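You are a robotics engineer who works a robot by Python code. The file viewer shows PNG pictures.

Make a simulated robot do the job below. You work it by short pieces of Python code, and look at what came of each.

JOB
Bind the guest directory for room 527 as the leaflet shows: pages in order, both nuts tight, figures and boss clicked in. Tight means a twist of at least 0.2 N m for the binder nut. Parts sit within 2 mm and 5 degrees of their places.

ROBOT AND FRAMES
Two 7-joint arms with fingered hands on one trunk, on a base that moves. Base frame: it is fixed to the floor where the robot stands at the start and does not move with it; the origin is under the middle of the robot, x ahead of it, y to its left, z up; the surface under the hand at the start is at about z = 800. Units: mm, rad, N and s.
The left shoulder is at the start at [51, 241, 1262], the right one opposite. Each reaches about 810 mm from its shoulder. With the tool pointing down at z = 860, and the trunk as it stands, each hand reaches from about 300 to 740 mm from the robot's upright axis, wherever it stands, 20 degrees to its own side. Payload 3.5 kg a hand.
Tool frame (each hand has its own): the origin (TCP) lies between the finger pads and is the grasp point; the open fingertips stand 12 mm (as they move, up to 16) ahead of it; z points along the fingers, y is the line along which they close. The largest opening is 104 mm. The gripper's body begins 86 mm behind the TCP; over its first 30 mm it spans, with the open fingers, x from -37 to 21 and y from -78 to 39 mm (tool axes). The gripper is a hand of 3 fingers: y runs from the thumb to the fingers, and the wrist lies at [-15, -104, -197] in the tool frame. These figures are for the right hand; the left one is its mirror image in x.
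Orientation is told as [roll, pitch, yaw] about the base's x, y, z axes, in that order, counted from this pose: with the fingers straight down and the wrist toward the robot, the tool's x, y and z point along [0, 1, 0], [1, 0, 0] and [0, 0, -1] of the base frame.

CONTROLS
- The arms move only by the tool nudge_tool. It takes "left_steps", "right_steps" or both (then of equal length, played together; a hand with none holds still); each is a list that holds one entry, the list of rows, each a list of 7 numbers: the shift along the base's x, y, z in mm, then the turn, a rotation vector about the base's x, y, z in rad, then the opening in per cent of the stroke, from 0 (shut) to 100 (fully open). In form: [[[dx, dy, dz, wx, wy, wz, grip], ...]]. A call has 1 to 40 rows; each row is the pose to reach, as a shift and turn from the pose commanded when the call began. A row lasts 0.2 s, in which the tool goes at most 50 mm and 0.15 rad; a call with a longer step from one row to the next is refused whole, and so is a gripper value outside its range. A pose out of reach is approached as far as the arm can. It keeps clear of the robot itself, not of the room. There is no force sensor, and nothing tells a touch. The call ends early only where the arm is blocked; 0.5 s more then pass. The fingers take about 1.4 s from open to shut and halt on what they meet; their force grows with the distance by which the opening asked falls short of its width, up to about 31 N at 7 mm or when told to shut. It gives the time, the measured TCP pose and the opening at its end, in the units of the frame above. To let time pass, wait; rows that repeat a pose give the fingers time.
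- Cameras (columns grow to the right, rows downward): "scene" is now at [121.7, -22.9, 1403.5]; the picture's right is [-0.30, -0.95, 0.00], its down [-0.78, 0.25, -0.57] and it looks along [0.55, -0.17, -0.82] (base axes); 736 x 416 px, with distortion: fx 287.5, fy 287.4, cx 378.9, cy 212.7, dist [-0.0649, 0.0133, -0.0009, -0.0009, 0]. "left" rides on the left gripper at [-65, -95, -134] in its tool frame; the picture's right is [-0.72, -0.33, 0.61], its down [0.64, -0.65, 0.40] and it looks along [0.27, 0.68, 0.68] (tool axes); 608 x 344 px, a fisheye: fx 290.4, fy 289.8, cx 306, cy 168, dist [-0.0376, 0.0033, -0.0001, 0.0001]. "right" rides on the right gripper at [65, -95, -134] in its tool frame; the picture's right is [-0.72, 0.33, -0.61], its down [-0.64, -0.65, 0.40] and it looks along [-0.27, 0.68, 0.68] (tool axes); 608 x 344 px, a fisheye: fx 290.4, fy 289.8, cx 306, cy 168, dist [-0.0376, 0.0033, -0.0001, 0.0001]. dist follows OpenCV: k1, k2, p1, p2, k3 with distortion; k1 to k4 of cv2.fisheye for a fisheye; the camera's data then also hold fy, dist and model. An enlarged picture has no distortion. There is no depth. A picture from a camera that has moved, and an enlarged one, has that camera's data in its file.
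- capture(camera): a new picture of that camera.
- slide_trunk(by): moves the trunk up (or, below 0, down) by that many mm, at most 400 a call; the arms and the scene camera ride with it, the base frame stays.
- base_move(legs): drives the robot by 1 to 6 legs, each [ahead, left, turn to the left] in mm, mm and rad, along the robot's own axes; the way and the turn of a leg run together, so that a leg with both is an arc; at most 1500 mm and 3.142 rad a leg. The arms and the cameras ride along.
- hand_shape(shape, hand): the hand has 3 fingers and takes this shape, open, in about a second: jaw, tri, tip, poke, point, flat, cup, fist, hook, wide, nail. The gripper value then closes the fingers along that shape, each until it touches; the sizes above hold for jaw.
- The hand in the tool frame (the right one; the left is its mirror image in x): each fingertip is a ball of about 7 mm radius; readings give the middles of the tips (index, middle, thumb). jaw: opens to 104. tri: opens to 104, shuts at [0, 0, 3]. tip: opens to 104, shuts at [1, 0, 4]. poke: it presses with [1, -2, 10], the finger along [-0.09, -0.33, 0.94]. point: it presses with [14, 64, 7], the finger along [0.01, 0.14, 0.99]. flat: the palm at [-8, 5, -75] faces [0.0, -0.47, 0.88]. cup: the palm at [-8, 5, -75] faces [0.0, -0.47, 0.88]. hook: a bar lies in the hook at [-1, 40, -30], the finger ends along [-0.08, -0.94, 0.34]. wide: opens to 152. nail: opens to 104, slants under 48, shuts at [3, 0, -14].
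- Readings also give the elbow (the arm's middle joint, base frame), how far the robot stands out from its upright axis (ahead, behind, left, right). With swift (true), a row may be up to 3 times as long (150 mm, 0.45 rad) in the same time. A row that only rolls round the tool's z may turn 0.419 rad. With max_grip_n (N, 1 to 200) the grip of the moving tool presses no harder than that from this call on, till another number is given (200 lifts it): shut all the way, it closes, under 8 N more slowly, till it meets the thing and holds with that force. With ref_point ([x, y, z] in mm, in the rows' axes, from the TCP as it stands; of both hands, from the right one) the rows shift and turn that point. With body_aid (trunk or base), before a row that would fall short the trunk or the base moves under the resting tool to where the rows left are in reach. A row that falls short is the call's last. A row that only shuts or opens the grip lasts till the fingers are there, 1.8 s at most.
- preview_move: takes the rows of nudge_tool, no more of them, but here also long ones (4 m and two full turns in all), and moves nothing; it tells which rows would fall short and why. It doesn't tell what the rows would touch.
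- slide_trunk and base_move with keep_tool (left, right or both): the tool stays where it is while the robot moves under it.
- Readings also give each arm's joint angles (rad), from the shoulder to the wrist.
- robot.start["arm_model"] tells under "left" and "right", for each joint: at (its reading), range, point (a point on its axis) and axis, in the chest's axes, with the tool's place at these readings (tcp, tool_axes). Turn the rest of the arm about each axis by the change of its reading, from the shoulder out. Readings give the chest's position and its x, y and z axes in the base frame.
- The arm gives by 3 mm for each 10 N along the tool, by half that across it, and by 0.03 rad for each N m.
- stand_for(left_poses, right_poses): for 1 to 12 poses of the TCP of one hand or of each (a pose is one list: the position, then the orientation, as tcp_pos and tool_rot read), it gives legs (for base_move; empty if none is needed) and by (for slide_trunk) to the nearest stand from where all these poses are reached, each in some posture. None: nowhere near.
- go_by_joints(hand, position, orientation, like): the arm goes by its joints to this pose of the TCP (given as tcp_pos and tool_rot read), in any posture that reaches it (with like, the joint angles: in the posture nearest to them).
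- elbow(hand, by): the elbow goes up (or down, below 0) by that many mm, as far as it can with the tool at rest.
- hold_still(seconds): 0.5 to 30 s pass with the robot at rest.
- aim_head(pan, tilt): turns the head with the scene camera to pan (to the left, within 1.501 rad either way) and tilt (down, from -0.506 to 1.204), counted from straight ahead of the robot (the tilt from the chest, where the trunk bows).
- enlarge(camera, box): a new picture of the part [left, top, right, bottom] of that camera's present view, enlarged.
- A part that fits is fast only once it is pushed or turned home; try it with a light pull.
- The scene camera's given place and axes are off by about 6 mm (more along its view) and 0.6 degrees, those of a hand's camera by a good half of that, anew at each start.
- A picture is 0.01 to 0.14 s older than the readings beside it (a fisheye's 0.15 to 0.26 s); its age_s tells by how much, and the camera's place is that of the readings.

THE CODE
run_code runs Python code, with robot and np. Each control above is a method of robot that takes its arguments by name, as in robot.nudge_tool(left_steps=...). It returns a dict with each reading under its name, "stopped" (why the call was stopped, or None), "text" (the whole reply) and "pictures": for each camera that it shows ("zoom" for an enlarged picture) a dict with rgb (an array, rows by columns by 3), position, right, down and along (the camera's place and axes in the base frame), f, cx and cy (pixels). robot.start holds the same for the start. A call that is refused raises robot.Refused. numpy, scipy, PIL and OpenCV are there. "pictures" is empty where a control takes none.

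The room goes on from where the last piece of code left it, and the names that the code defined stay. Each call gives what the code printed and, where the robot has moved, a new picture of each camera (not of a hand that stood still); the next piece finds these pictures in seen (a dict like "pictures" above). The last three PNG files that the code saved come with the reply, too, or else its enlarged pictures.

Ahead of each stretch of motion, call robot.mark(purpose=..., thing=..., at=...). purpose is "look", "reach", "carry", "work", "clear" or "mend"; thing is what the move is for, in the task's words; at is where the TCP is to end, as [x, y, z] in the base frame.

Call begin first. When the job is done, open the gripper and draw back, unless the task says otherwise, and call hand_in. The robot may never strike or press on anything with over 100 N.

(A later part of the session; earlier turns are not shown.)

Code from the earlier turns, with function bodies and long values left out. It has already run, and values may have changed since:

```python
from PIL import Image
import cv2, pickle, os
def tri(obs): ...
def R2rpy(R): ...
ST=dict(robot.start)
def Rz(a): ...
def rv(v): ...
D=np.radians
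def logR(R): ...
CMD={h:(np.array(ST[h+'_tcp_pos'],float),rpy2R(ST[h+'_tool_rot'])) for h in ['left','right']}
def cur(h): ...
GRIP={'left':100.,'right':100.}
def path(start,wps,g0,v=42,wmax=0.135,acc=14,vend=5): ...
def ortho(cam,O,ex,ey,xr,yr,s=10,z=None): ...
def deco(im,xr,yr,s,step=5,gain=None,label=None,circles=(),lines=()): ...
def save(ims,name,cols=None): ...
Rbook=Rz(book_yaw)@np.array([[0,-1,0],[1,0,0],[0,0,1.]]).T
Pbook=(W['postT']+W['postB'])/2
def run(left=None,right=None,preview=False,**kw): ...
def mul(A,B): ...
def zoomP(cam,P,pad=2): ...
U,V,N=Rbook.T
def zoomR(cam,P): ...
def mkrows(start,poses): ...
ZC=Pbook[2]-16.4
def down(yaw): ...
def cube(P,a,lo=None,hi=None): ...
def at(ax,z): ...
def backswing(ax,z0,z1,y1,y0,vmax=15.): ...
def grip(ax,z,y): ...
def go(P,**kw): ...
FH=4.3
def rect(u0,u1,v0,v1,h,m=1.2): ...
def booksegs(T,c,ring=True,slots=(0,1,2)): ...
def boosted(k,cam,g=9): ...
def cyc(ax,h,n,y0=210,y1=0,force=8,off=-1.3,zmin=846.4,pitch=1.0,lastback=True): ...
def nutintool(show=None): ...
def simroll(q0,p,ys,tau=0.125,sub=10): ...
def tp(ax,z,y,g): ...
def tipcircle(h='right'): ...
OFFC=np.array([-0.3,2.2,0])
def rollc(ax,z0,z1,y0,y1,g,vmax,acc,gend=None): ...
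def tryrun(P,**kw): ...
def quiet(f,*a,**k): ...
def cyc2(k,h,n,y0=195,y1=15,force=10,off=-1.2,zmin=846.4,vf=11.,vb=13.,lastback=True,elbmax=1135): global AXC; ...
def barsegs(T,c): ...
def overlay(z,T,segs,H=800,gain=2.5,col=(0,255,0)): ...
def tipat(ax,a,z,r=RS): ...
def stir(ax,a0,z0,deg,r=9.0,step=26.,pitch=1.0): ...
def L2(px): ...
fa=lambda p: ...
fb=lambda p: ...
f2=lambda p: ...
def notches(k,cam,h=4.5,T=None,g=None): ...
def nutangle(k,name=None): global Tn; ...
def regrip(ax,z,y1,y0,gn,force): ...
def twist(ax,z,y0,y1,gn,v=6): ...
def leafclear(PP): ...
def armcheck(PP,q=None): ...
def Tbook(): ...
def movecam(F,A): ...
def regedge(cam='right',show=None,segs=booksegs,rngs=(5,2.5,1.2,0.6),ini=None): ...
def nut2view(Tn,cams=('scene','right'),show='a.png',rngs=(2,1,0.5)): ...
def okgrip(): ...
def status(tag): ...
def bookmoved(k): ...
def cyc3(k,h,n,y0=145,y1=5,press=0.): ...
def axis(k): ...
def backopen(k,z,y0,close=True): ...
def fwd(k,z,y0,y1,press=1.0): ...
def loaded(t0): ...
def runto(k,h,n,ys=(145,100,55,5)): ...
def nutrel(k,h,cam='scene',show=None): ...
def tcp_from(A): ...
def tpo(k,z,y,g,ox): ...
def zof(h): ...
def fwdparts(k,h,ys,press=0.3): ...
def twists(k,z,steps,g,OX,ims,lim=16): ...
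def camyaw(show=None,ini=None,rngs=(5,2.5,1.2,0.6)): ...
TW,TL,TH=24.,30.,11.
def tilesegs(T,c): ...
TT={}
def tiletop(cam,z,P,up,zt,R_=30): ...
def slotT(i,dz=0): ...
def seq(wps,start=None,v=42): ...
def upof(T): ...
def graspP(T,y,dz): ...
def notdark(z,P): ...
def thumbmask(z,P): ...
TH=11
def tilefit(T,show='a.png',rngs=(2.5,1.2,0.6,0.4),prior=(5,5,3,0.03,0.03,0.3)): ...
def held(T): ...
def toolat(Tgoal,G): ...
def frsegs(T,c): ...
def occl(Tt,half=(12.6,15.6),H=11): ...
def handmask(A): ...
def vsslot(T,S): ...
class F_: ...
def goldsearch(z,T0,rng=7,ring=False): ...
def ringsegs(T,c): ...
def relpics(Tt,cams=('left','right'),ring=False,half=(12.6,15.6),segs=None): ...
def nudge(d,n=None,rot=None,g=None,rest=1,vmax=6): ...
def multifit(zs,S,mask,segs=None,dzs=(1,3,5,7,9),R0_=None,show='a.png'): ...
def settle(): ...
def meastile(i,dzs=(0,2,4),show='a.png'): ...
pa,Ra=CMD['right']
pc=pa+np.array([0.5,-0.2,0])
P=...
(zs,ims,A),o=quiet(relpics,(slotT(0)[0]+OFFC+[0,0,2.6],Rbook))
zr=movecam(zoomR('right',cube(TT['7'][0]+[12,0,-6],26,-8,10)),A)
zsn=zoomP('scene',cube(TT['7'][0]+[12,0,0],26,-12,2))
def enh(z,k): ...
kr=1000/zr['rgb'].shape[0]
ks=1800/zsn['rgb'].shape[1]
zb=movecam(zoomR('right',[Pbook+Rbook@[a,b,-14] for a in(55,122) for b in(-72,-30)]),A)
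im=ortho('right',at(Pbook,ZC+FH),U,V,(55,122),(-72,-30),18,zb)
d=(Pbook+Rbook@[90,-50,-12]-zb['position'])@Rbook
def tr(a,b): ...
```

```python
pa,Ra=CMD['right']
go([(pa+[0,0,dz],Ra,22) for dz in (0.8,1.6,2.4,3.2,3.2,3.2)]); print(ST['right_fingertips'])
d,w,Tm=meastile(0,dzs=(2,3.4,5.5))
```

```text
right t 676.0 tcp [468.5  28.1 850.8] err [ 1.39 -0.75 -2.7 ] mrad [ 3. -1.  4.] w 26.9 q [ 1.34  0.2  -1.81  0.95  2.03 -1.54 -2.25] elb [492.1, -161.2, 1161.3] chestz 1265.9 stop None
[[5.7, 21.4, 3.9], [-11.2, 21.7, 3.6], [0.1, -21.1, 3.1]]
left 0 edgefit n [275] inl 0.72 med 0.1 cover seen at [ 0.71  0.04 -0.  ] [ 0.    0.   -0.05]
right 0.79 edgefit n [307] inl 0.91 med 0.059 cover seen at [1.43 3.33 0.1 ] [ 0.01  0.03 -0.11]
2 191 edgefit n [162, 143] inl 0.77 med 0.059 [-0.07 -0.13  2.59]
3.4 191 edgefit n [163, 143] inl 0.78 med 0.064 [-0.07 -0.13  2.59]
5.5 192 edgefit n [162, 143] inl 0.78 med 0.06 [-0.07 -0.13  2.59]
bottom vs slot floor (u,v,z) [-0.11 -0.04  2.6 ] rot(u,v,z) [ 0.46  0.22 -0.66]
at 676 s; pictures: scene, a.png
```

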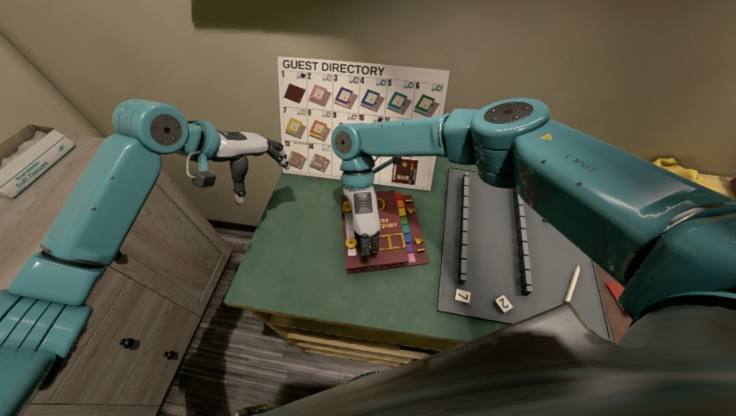

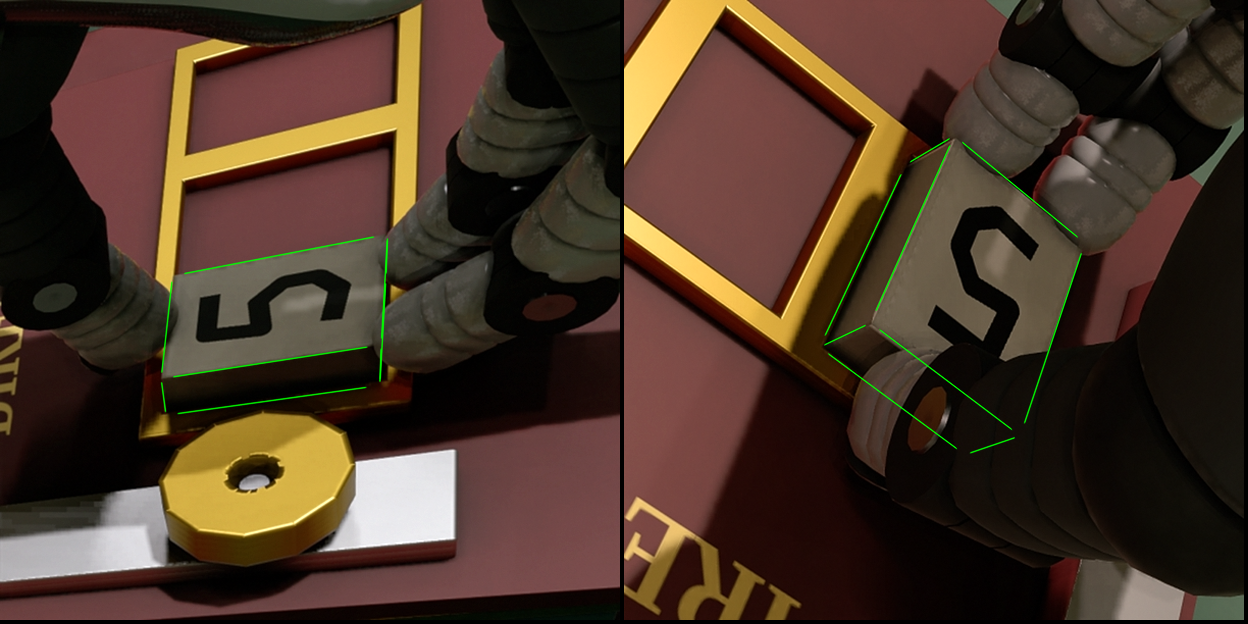

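```python
def topsegs(T,c):
    a,b=TW/2-0.12,TL/2-0.12; C=[np.array(p,float) for p in ((-a,-b,-.12),(a,-b,-.12),(a,b,-.12),(-a,b,-.12),(-a,-b,-.12))]
    return [(C[i]*0.94+C[i+1]*0.06,C[i]*0.06+C[i+1]*0.94) for i in range(4)]
def measseat(i,dzs=(1.5,3),show='a.png',cams=('left','right')):
    Tt=slotT(i); Tt=(Tt[0]+OFFC+[0,0,2],Tt[1]); (zs,ims,A),o=quiet(relpics,Tt,cams=cams)
    Tm,o=quiet(multifit,zs,slotT(i),handmask(A) if A is not None else None,segs=topsegs,dzs=dzs,show=show); print(o.strip()); d,w=vsslot(Tm,slotT(i)); return d,w,Tm
measseat(0)
y2=upof(TT['2'])+180
T2=(TT['2'][0]+[2.5,0.3,-1.5],TT['2'][1]); ph,Rh=graspP(T2,y2,24)
pa,Ra=CMD['right']; s=(pa+[0,0,-1.5],Ra)
P=[(s[0],Ra,30),(s[0],Ra,38)]+path(s,[dict(p=at(pa,878),R=Ra,g=42,r=14),dict(p=at(ph,862)+[8,45,0],R=down(y2+12),g=47,r=30),dict(p=ph,R=Rh,g=47,v=20)],38,v=42); P+=[P[-1]]*2
armcheck(P); print(min(p[0][2] for p in P[4:-6]))
run(right=mkrows(CMD['right'],P),preview=True)
```

```text
1.5 124 edgefit n [98, 78] inl 0.8 med 0.051 [ 0.19 -0.03  2.47]
3 122 edgefit n [98, 78] inl 0.8 med 0.057 [ 0.19 -0.03  2.47]
bottom vs slot floor (u,v,z) [ 0.31 -0.08  2.46] rot(u,v,z) [ 0.01 -0.57 -0.91]
left clear 95 leaflet 142 ik err 0.0 max joint speed 1.6 min|q6| 0.39 q end [ 0.77  1.6  -2.    2.42 -0.56 -0.8   1.8 ] elbow [ 412. -545. 1243.]
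861.8954117819493
29 rows; every row is in reach
at 676 s; pictures: scene, a.png
```

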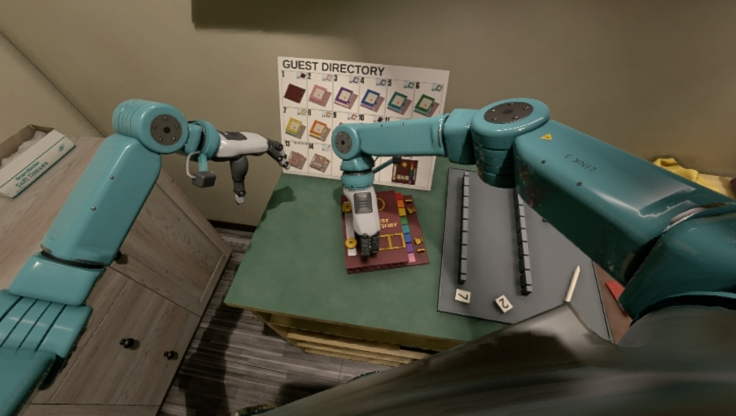

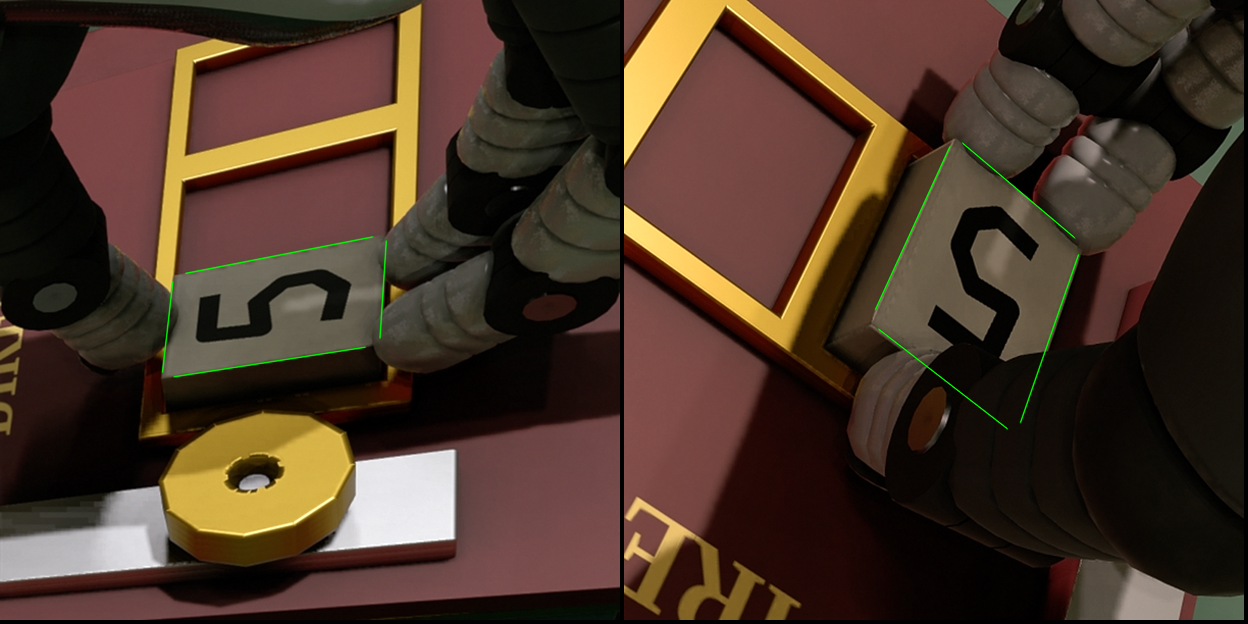

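```python
robot.mark(purpose='reach',thing='figure 2',at=[float(x) for x in graspP(T2,y2,3)[0]])
go(P,max_grip_n=10)
z=zoomR('right',cube(T2[0],30,-12,3)); T=tiletop('right',z,T2[0],-136.5,818); print(T[0])
def tilefit(T,show='a.png',rngs=(2.5,1.2,0.6,0.4),prior=(5,5,3,0.03,0.03,0.3)):
    z=zoomR('right',cube(T[0],26,-12,3)); T=edgefit2(T,tilesegs,[z],rngs=rngs,prior=prior,mask=thumbmask,show=show,thr=0.15)
    p,R=cur('right'); n=R.T@T[1][:,2]; y=R.T@T[1][:,1]; print('tile',T[0].round(2),'up',round(upof(T),2),'| in tool',(R.T@(T[0]-p)).round(2),'tilt',np.degrees(n[:2]).round(2),'yaw',round(np.degrees(np.arctan2(y[0],-y[1])),2)); return T
T2=tilefit(T,rngs=(1.5,0.8,0.4),prior=(5,5,1.5,0.004,0.004,0.3))
```

```text
right t 682.7 tcp [ 419.2 -279.4  841.3] err [ 1.23  0.51 -0.7 ] mrad [ 1. -5.  5.] w 48.1 q [ 0.72  1.6  -1.96  2.42 -0.56 -0.8   1.8 ] elb [413.7, -545.5, 1241.1] chestz 1265.9 stop None
top 23.97 23.47 up -226.0
[ 422.52 -279.76  818.  ]
edgefit n [159] inl 0.86 med 0.053
tile [ 423.48 -282.19  819.04] up 133.91 | in tool [-4.91  1.07 22.27] tilt [-0.25  0.22] yaw 89.86
at 683 s; pictures: scene, right, a.png
```

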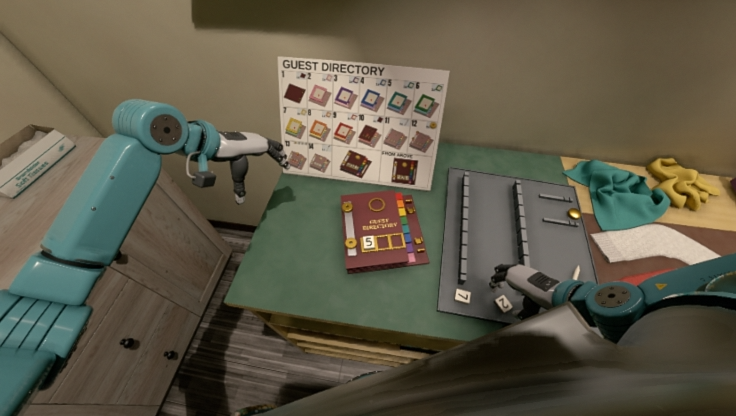

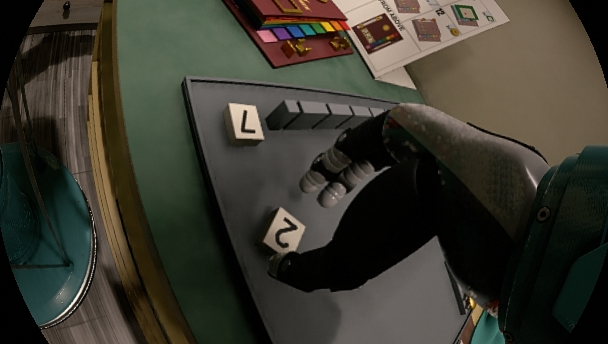

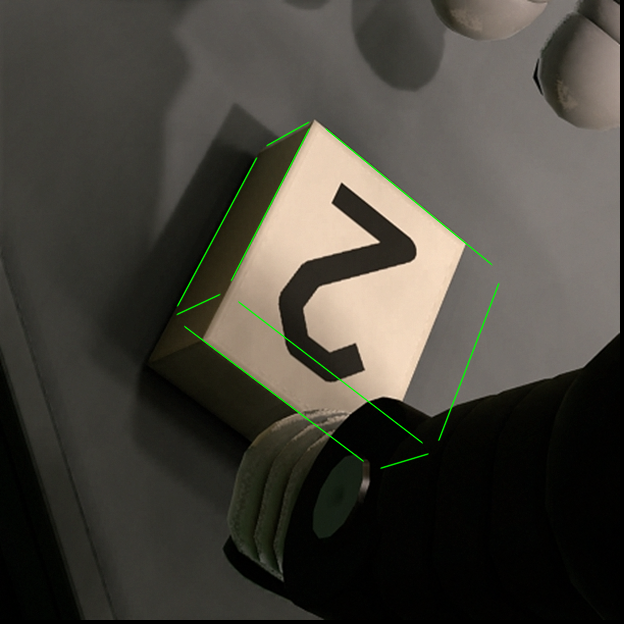

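```python
T2=tilefit((np.array([420.3,-282.0,818.3]),Rz(D(-136.1-90))),rngs=(1.5,0.8,0.4),prior=(5,5,1.5,0.004,0.004,0.1))
```

```text
edgefit n [190] inl 0.93 med 0.052
tile [ 419.09 -282.21  819.32] up -136.07 | in tool [-1.89 -2.11 21.98] tilt [-0.27  0.3 ] yaw -0.16
at 683 s; pictures: a.png
```

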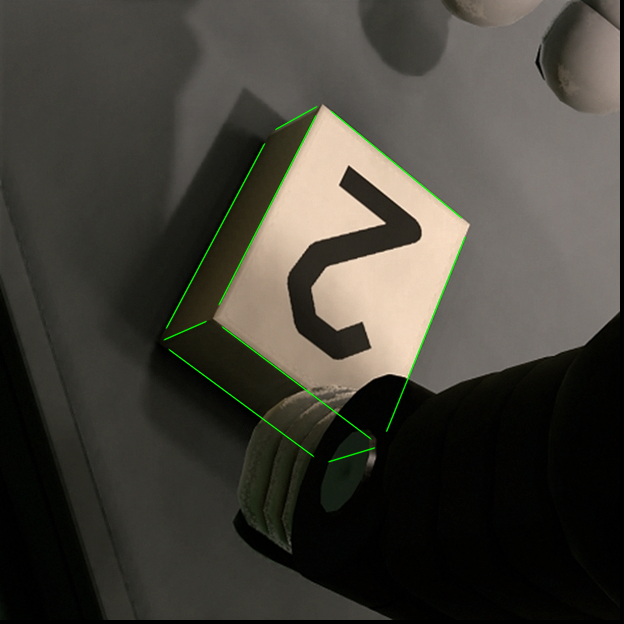

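```python
def pick(T,y,dz=3.0,g=22,gopen=42,force=10):
    pg,Rg=graspP(T,y,dz); pg=pg-(cur('right')[0]-CMD['right'][0])*[0.5,0.5,0]
    P=seq([dict(p=at(pg,pg[2]+11),R=Rg,g=gopen+2,r=6),dict(p=pg,R=Rg,g=gopen,v=7)],v=14); P+=[(pg,Rg,gopen-4),(pg,Rg,g+6)]+[(pg,Rg,g)]*3
    go(P,max_grip_n=force); print(ST['right_fingertips'])
pick(T2,upof(T2)+180)
T2=tilefit(T2,rngs=(2,1,0.5),prior=(5,5,1.5,0.03,0.03,0.1))
```

```text
right t 685.4 tcp [ 417.3 -281.   822.1] err [ 0.21  0.03 -0.22] mrad [-1. -4. -1.] w 28.6 q [ 0.7   1.54 -1.97  2.35 -0.61 -0.81  1.86] elb [422.2, -535.5, 1228.3] chestz 1265.9 stop None
[[6.5, 19.8, 4.3], [-10.7, 20.7, 4.1], [0.5, -19.9, 1.6]]
edgefit n [135] inl 0.96 med 0.011
tile [ 419.67 -281.36  820.03] up -133.74 | in tool [-1.9   1.45  2.07] tilt [-0.89  0.87] yaw -2.37
at 685 s; pictures: scene, right, a.png
```

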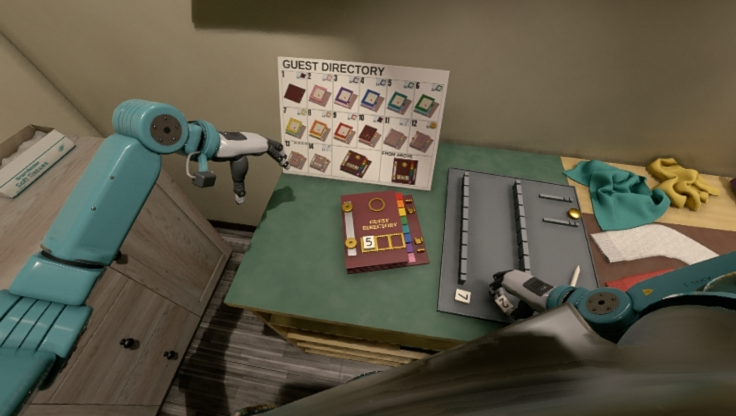

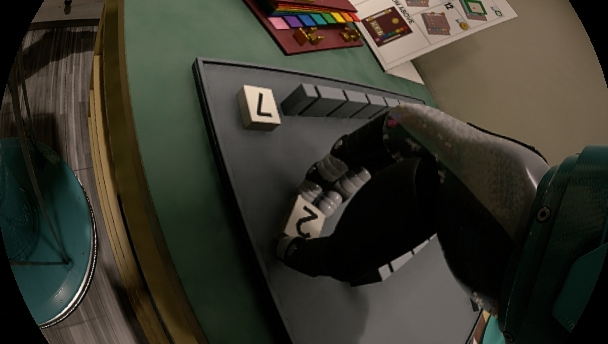

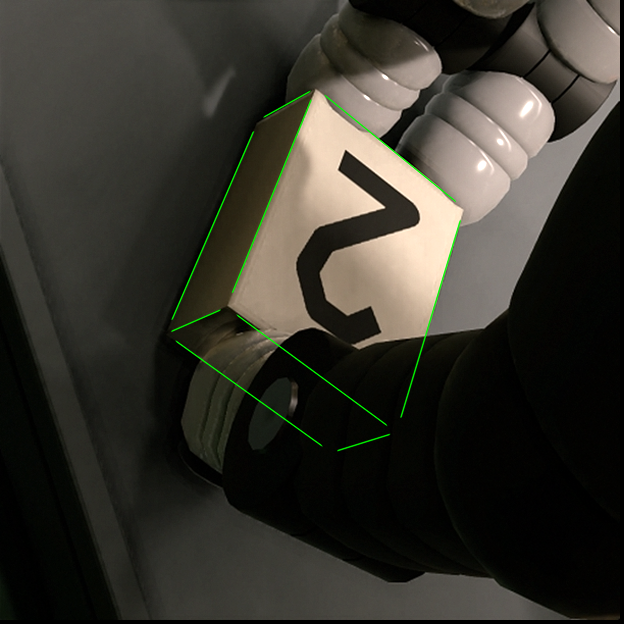

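```python
OFFS=np.array([1.6,2.0,0.8])
def carrytile(T,i,name,zlift=862,zhigh=884):
    G=held(T); S=slotT(i,4.3+4.5); S=(S[0]+OFFS,S[1]); ph,Rh=toolat(S,G); yh=np.degrees(R2rpy(Rh)[2])%360; Rh=down(yh); ph=S[0]-Rh@G[0]
    pa=CMD['right'][0]; ya=np.degrees(R2rpy(CMD['right'][1])[2])
    P=path(CMD['right'],[dict(p=at(pa,838),v=9,r=8),dict(p=at(pa,zlift),R=down(ya+3),r=16),dict(p=at(ph,zhigh),R=Rh,r=22),dict(p=ph,R=Rh,v=12)],GRIP['right'],v=40); P+=[P[-1]]*2
    armcheck(P)
    if run(right=mkrows(CMD['right'],P),preview=True):
        robot.mark(purpose='carry',thing=name,at=[float(x) for x in ph-[0,0,6]]); go(P)
    return G
def meashover(i,G,dzs=(7,9,11),show='a.png'):
    Tt=mul(cur('right'),G); (zs,ims,A),o=quiet(relpics,Tt); print(o.strip()); T0=mul(A,Tt)
    Tm,o=quiet(multifit,zs,(T0[0]-[0,0,2],T0[1]),handmask(A),dzs=(0,2,4),show=show); print(o.strip()); d,w=vsslot(Tm,slotT(i)); return d,w,Tm
G2=carrytile(T2,1,'figure 2')
d,w,Tm=meashover(1,G2)
```

```text
left clear 128 leaflet 136 ik err 0.0 max joint speed 2.3 min|q6| 0.33 q end [ 1.22  0.33 -1.54  1.09  1.79 -1.65 -2.18] elbow [ 501. -204. 1139.]
27 rows; every row is in reach
right t 691.1 tcp [484.2  -2.1 853.8] err [ 1.32 -1.05 -1.05] mrad [ 2. -1. -4.] w 27.5 q [ 1.24  0.33 -1.59  1.08  1.83 -1.62 -2.19] elb [500.8, -205.1, 1147.2] chestz 1265.9 stop None
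left 0 edgefit n [227] inl 0.7 med 0.1 cover seen at [0.72 0.17 0.05] [-0.01 -0.   -0.02]
right 0.58 edgefit n [177] inl 0.88 med 0.038 cover seen at [1.44 2.31 0.53] [ 0.   -0.04 -0.21]
0 178 edgefit n [159, 94] inl 0.83 med 0.065 [0.06 1.82 1.72]
2 199 edgefit n [152, 146] inl 0.79 med 0.056 [-1.05  1.87  2.84]
4 190 edgefit n [142, 125] inl 0.85 med 0.036 [-1.04  0.9   2.84]
bottom vs slot floor (u,v,z) [0.45 3.08 8.89] rot(u,v,z) [2.2  1.54 0.93]
at 691 s; pictures: scene, right, a.png
```

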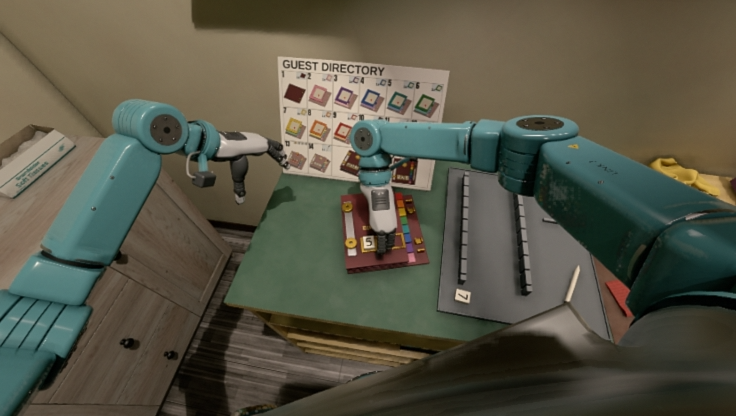

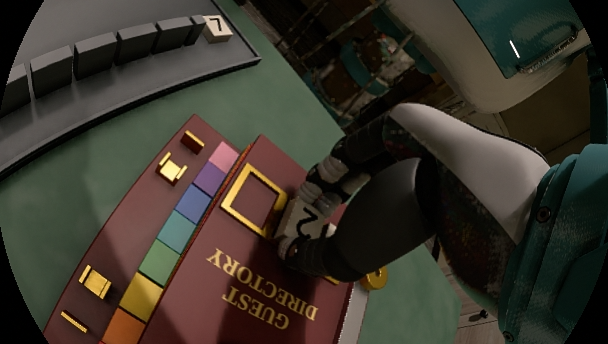

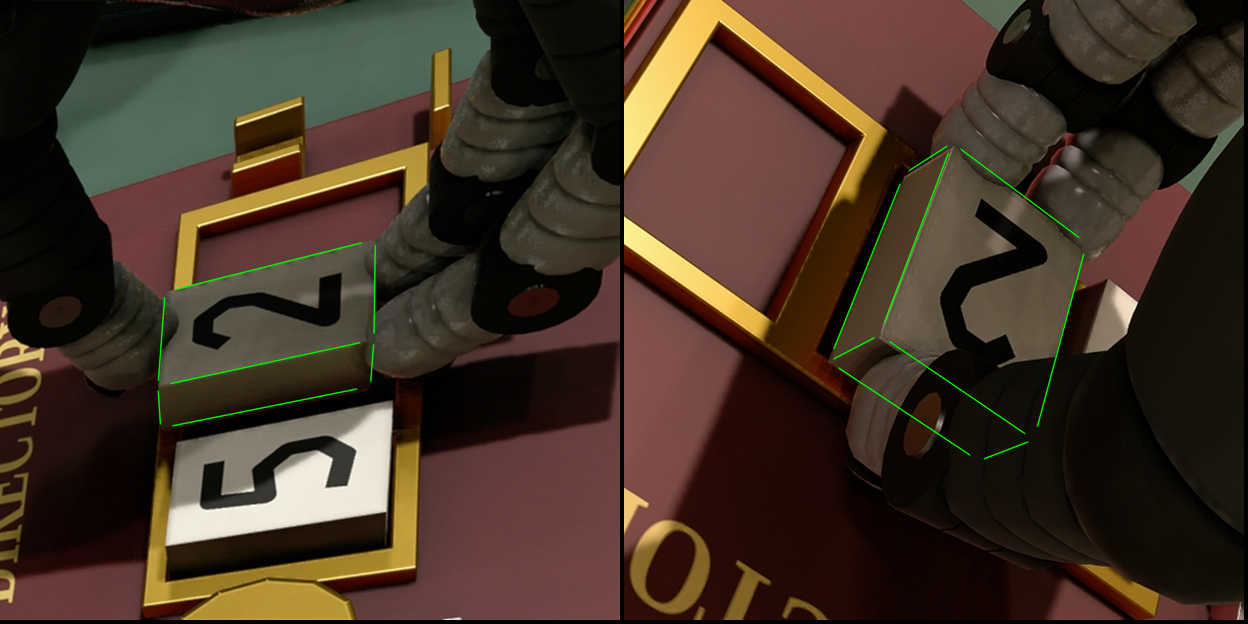

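```python
def moveto(Tm,Tgoal,n=3,rest=2,krot=1.0,g=None,latfirst=1.6):
    """shift the hand so that the held part goes from its measured pose to the goal"""
    pa,Ra=CMD['right']; w=logR(Tgoal[1]@Tm[1].T)*krot; c=Tm[0]-Tm[1][:,2]*TH; cg=Tgoal[0]-Tgoal[1][:,2]*TH; c_r=c+OFFS
    pn=c_r+(cg-c)+rv(w)@(pa-c_r); d=pn-pa; g=GRIP['right'] if g is None else g
    s=np.arange(1,n+1)/n; sl=np.minimum(s*latfirst,1); P=[(pa+d*[b,b,a],rv(w*b)@Ra,g) for a,b in zip(s,sl)]; return go(P+[P[-1]]*rest)
moveto(Tm,slotT(1,5.3),krot=0.8)
def measslot(i,dzs=(3,5,7),show='a.png'):
    Tt=slotT(i); Tt=(Tt[0]+OFFS+[0,0,dzs[1]],Tt[1]); (zs,ims,A),o=quiet(relpics,Tt); print(o.strip())
    Tm,o=quiet(multifit,zs,slotT(i),handmask(A),dzs=dzs,show=show); print(o.strip()); d,w=vsslot(Tm,slotT(i)); return d,w,Tm
d,w,Tm=measslot(1)
```

```text
right t 692.1 tcp [481.2  -1.5 851.2] err [ 1.08 -0.04 -0.13] mrad [ 3.  0. -1.] w 28.1 q [ 1.24  0.3  -1.59  1.02  1.84 -1.65 -2.2 ] elb [495.6, -195.2, 1140.2] chestz 1265.9 stop None
left 0 edgefit n [246] inl 0.71 med 0.106 cover seen at [0.75 0.26 0.06] [-0.01 -0.   -0.03]
right 0.6 edgefit n [161] inl 0.92 med 0.037 cover seen at [0.63 2.95 1.01] [-0.03  0.02 -0.05]
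3 205 edgefit n [152, 144] inl 0.89 med 0.065 [0.27 0.26 5.72]
5 206 edgefit n [153, 144] inl 0.89 med 0.062 [0.27 0.25 5.72]
7 207 edgefit n [152, 145] inl 0.88 med 0.06 [0.27 0.26 5.72]
bottom vs slot floor (u,v,z) [0.22 0.31 5.73] rot(u,v,z) [0.28 0.26 0.24]
at 692 s; pictures: scene, right, a.png
```

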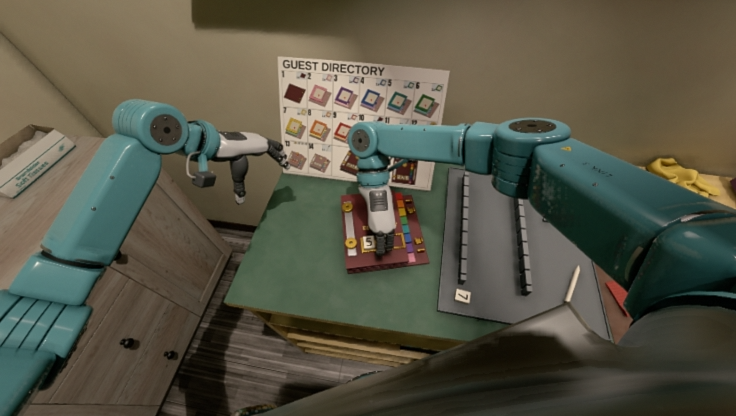

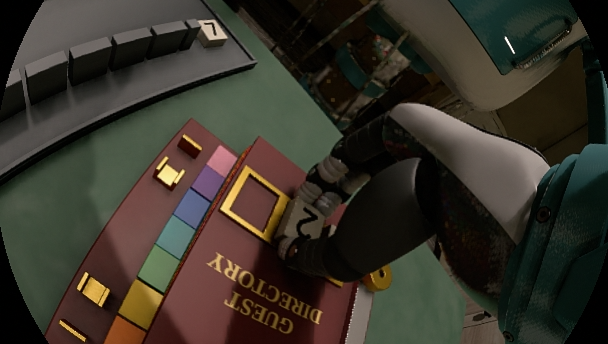

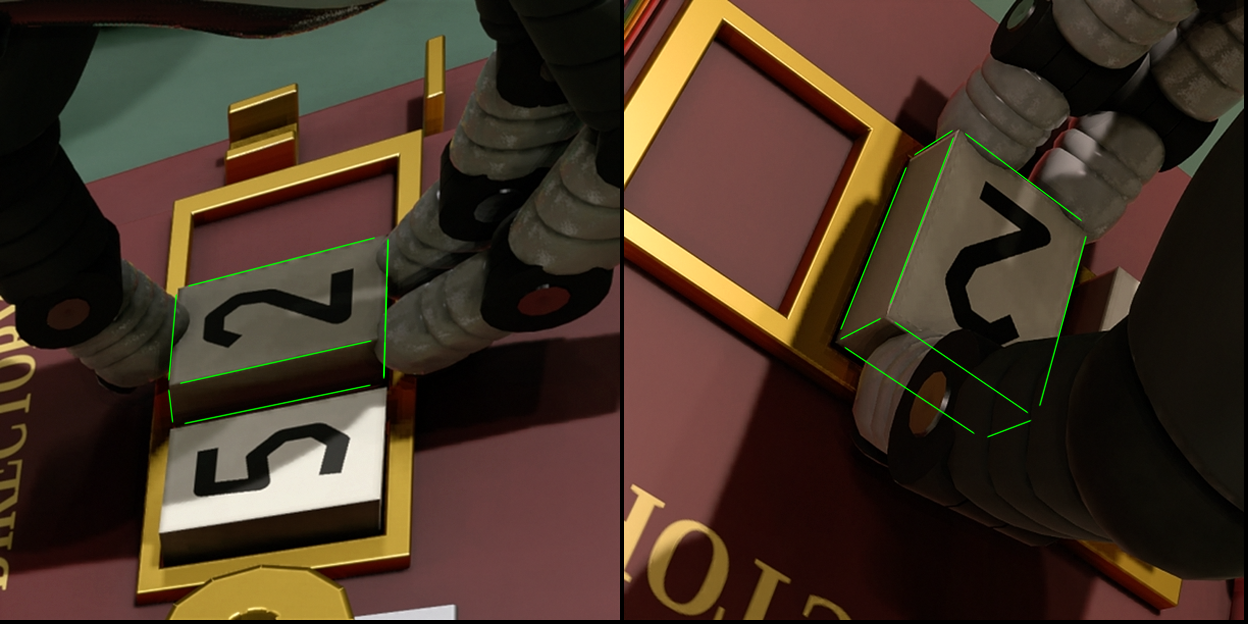

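```python
def setin(d,name,dn=3.4):
    pa,Ra=CMD['right']; pc=pa-U*d[0]-V*d[1]; pd=pc-[0,0,d[2]-5.7+dn]; g=GRIP['right']; zt=865.
    P=[(pc-[0,0,0.8],Ra,g),((pc+pd)/2-[0,0,0.5],Ra,g),(pd,Ra,g),(pd,Ra,g),(pd,Ra,29),(pd+[0,0,0.7],Ra,34),(pd+[0,0,3],Ra,38),(at(pd,859),Ra,38),(at(pd,zt),Ra,30),(at(pd,zt),Ra,18),(at(pd,zt),Ra,8),(at(pd,zt),Ra,8)]
    go(P)
setin(d,'figure 2')
d,w,Tm=measslot(1,dzs=(2,3.4,5))
```

```text
right t 696.4 tcp [481.6  -1.6 864.6] err [ 1.86 -0.21 -0.4 ] mrad [ 3.  0. -1.] w 8.9 q [ 1.25  0.32 -1.57  1.07  1.85 -1.67 -2.16] elb [507.6, -197.6, 1147.2] chestz 1265.9 stop None
left 0 edgefit n [203] inl 0.76 med 0.107 cover seen at [0.86 0.18 0.04] [-0.01 -0.    0.  ]
right 0.64 edgefit n [221] inl 0.9 med 0.043 cover seen at [1.2  1.73 1.38] [-0.03 -0.01 -0.12]
2 179 edgefit n [112, 141] inl 0.82 med 0.057 [0.17 0.19 3.88]
3.4 179 edgefit n [112, 141] inl 0.82 med 0.047 [0.18 0.19 3.88]
5 180 edgefit n [112, 141] inl 0.82 med 0.055 [0.17 0.19 3.89]
bottom vs slot floor (u,v,z) [0.12 0.27 3.88] rot(u,v,z) [ 0.35  0.27 -0.14]
at 696 s; pictures: scene, right, a.png
```

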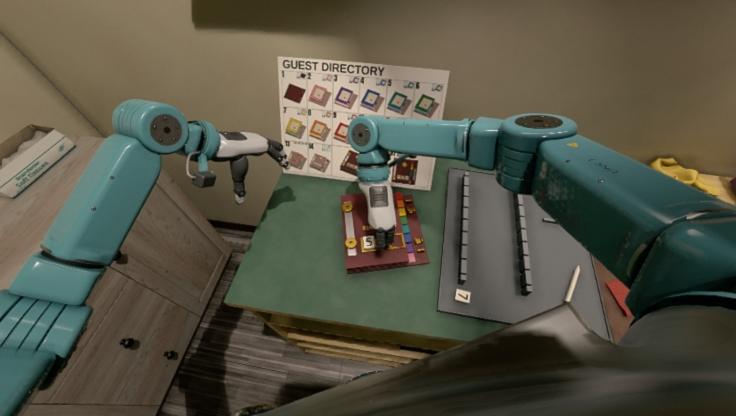

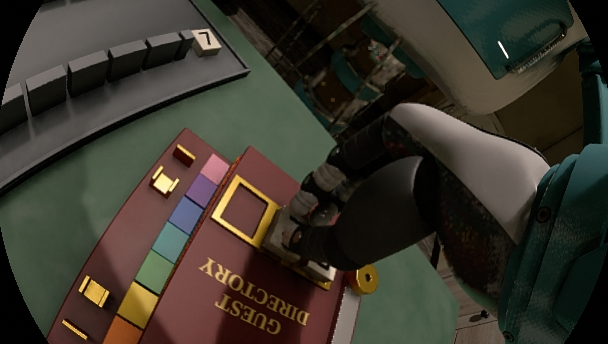

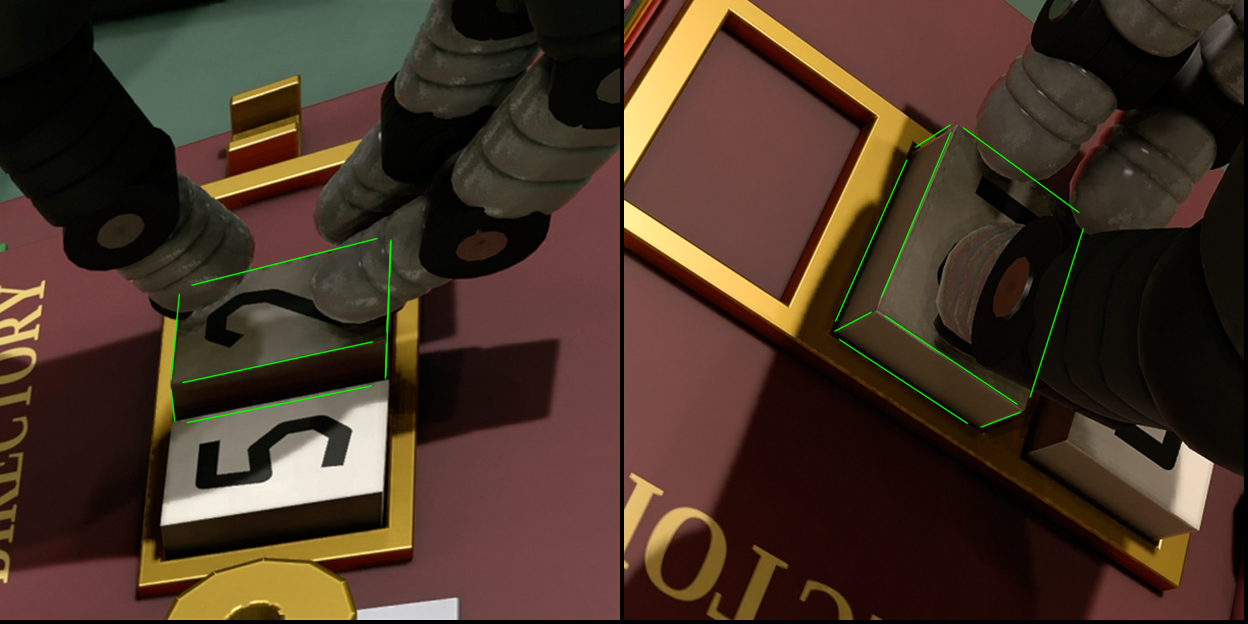

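```python
def presspull(name,zp=848.5,zg=850.3,gopen=38,g=22,ztop=863):
    pa,Ra=CMD['right']; robot.mark(purpose='work',thing=name,at=[float(x) for x in at(pa,zp)])
    go([(at(pa,zz),Ra,3) for zz in list(np.linspace(pa[2],zp,7)[1:])+[zp,zp]],max_grip_n=20)
    pc=pa; P=[(at(pc,ztop-9),Ra,4),(at(pc,ztop-3),Ra,8),(at(pc,ztop),Ra,22),(at(pc,ztop),Ra,gopen-2),(at(pc,ztop-3),Ra,gopen),(at(pc,zg+3.7),Ra,gopen),(at(pc,zg),Ra,gopen),(at(pc,zg),Ra,gopen-4)]+[(at(pc,zg),Ra,g)]*4
    go(P,max_grip_n=3)
    go([(at(pc,zg+dz),Ra,g) for dz in (0.8,1.6,2.3,3.0,3.0,3.0)])
presspull('figure 2')
measseat(1); measseat(0,show='b.png');
```

```text
right t 698.1 tcp [481.7  -1.  858.9] err [ 1.96  0.39 10.4 ] mrad [ 0. -1.  0.] w 5.2 q [ 1.24  0.3  -1.57  1.03  1.84 -1.67 -2.19] elb [500.0, -195.1, 1140.8] chestz 1264.3 stop None
right t 702.1 tcp [479.5  -1.9 849.7] err [-0.24 -0.51 -0.6 ] mrad [3. 1. 0.] w 29.3 q [ 1.24  0.3  -1.61  1.03  1.85 -1.64 -2.2 ] elb [502.3, -194.0, 1144.2] chestz 1263.7 stop None
right t 703.4 tcp [480.7  -2.  851.7] err [ 0.96 -0.61 -1.6 ] mrad [ 3.  1. -2.] w 29.1 q [ 1.25  0.3  -1.6   1.03  1.85 -1.64 -2.19] elb [500.7, -194.4, 1145.0] chestz 1263.7 stop None
1.5 103 edgefit n [64, 70] inl 0.91 med 0.042 [-1.06  0.83  2.33]
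3 136 edgefit n [105, 86] inl 0.83 med 0.046 [0.35 0.79 4.71]
bottom vs slot floor (u,v,z) [0.67 0.54 4.74] rot(u,v,z) [-1.36 -1.71 -0.28]
1.5 121 edgefit n [132, 0] inl 1.0 med 0.043 [-2.74 -0.38  5.6 ]
3 121 edgefit n [132, 0] inl 1.0 med 0.039 [-2.83 -0.38  5.67]
bottom vs slot floor (u,v,z) [-2.9  -0.35  5.88] rot(u,v,z) [ 0.21 -0.5  -0.63]
at 703 s; pictures: scene, right, a.png, b.png
```

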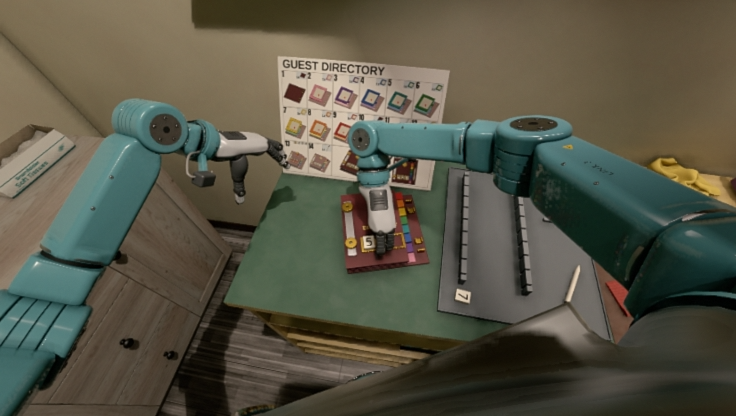

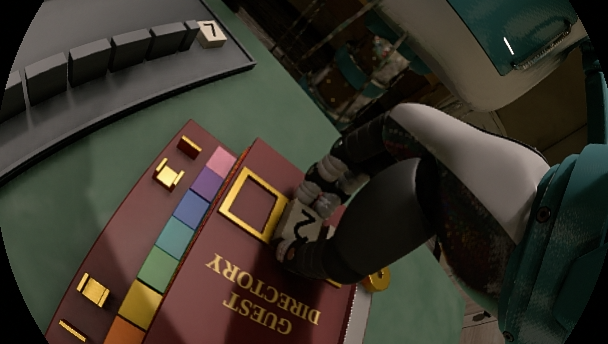

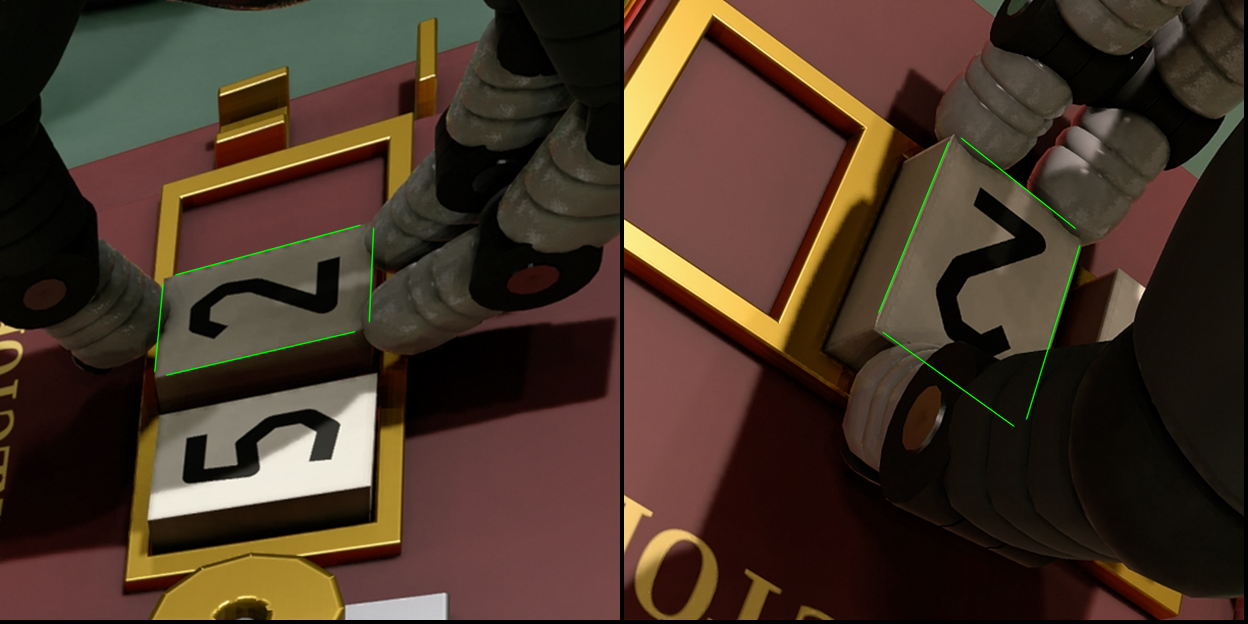

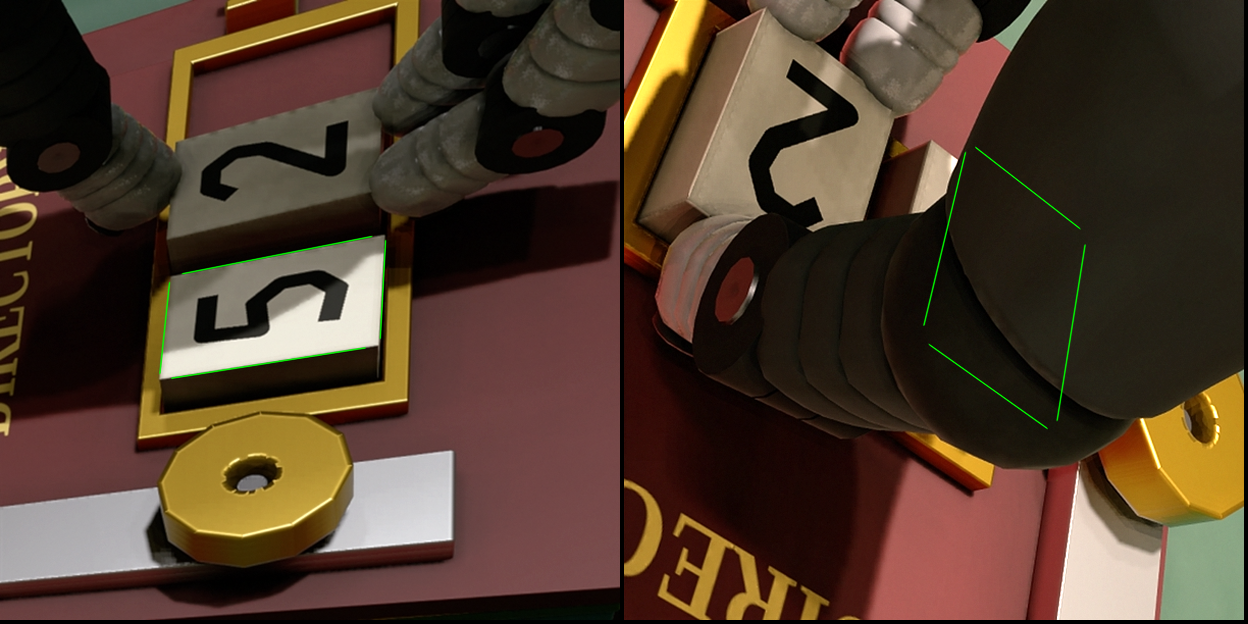

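```python
robot.mark(purpose='mend',thing='figure 2',at=[float(x) for x in CMD['right'][0]])
pa,Ra=CMD['right']
go([(pa,Ra,22),(pa+[0,0,2],Ra,22),(pa+[0,0,4.5],Ra,22),(pa+[0,0,5.5],Ra,22),(pa+[0,0,5.5],Ra,22),(pa+[0,0,5.5],Ra,22)],max_grip_n=10)
d,w,Tm=measslot(1,dzs=(8,10,12))
```

```text
right t 704.7 tcp [481.1  -1.3 857.5] err [ 1.36  0.09 -1.3 ] mrad [ 3. -1. -2.] w 26.8 q [ 1.25  0.31 -1.6   1.05  1.86 -1.65 -2.18] elb [502.0, -196.1, 1146.5] chestz 1263.7 stop None
left 0 edgefit n [229] inl 0.62 med 0.107 cover seen at [0.94 0.13 0.06] [-0.01 -0.    0.01]
right 0.62 edgefit n [205] inl 0.88 med 0.052 cover seen at [1.8  1.49 1.82] [-0.02 -0.03  0.03]
8 193 edgefit n [149, 150] inl 0.8 med 0.074 [ 0.33  1.36 10.09]
10 197 edgefit n [149, 152] inl 0.82 med 0.075 [ 0.34  1.41 10.08]
12 199 edgefit n [149, 152] inl 0.82 med 0.074 [ 0.34  1.42 10.08]
bottom vs slot floor (u,v,z) [ 0.12  1.34 10.1 ] rot(u,v,z) [-0.77  1.12 -2.71]
at 705 s; pictures: scene, right, a.png
```

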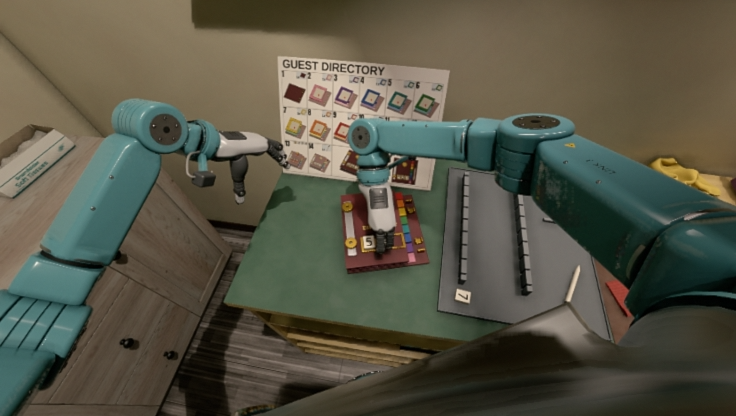

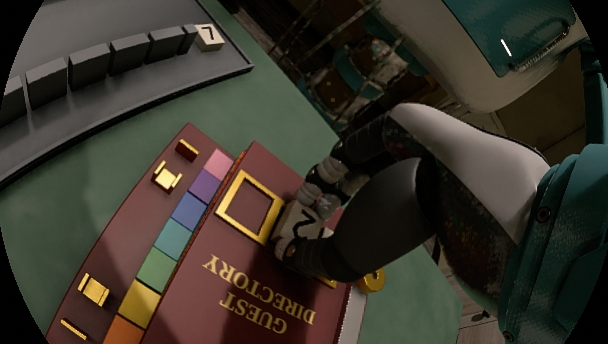

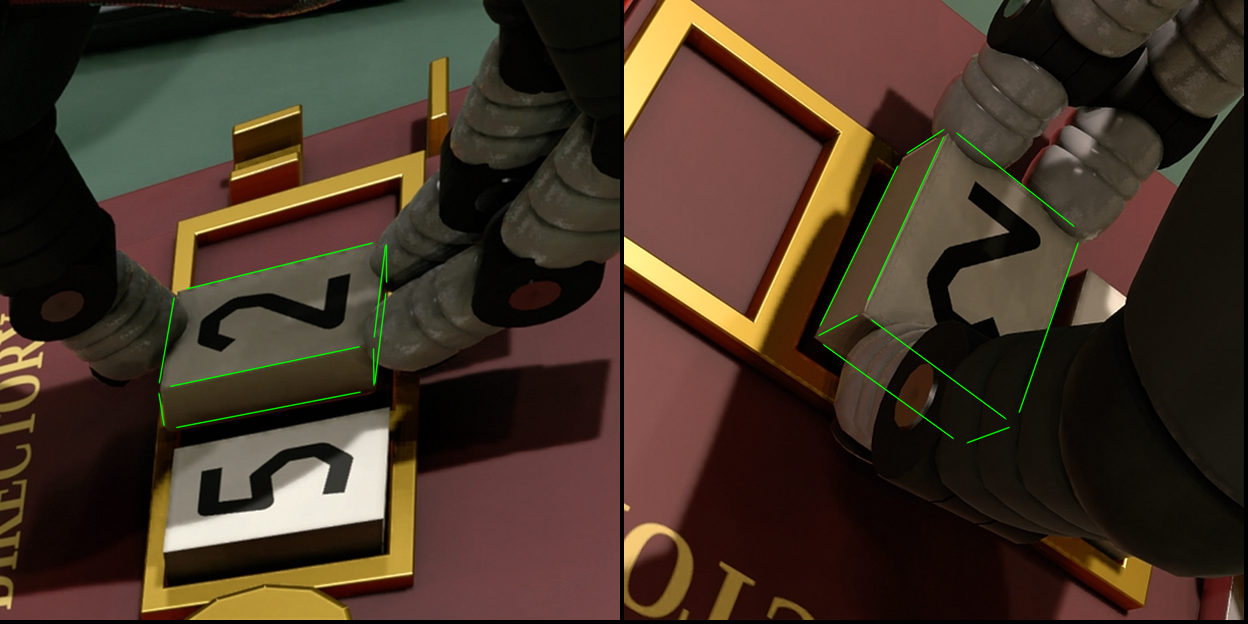

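```python
def goalT(i,dz): S=slotT(i,dz); return (S[0]-U*0.25-V*0.05,S[1])
moveto(Tm,goalT(1,5.2),n=4,krot=0.9,latfirst=2.5)
d,w,Tm=measslot(1)
```

```text
right t 706.0 tcp [479.7  -1.9 854.1] err [ 1.59 -0.36  0.22] mrad [-0. -1. -4.] w 26.8 q [ 1.25  0.29 -1.61  1.04  1.83 -1.66 -2.19] elb [496.3, -189.4, 1145.4] chestz 1263.7 stop None
left 0 edgefit n [239] inl 0.65 med 0.106 cover seen at [0.94 0.19 0.06] [-0.01 -0.   -0.  ]
right 0.64 edgefit n [170] inl 0.93 med 0.04 cover seen at [0.7  1.38 0.93] [-0.03  0.   -0.06]
3 220 edgefit n [148, 139] inl 0.93 med 0.048 [-0.55 -0.18  5.66]
5 218 edgefit n [148, 139] inl 0.93 med 0.059 [-0.56 -0.17  5.67]
7 219 edgefit n [148, 139] inl 0.94 med 0.054 [-0.56 -0.18  5.67]
bottom vs slot floor (u,v,z) [-0.52 -0.19  5.67] rot(u,v,z) [-0.05 -0.16  0.05]
at 706 s; pictures: scene, right, a.png
```

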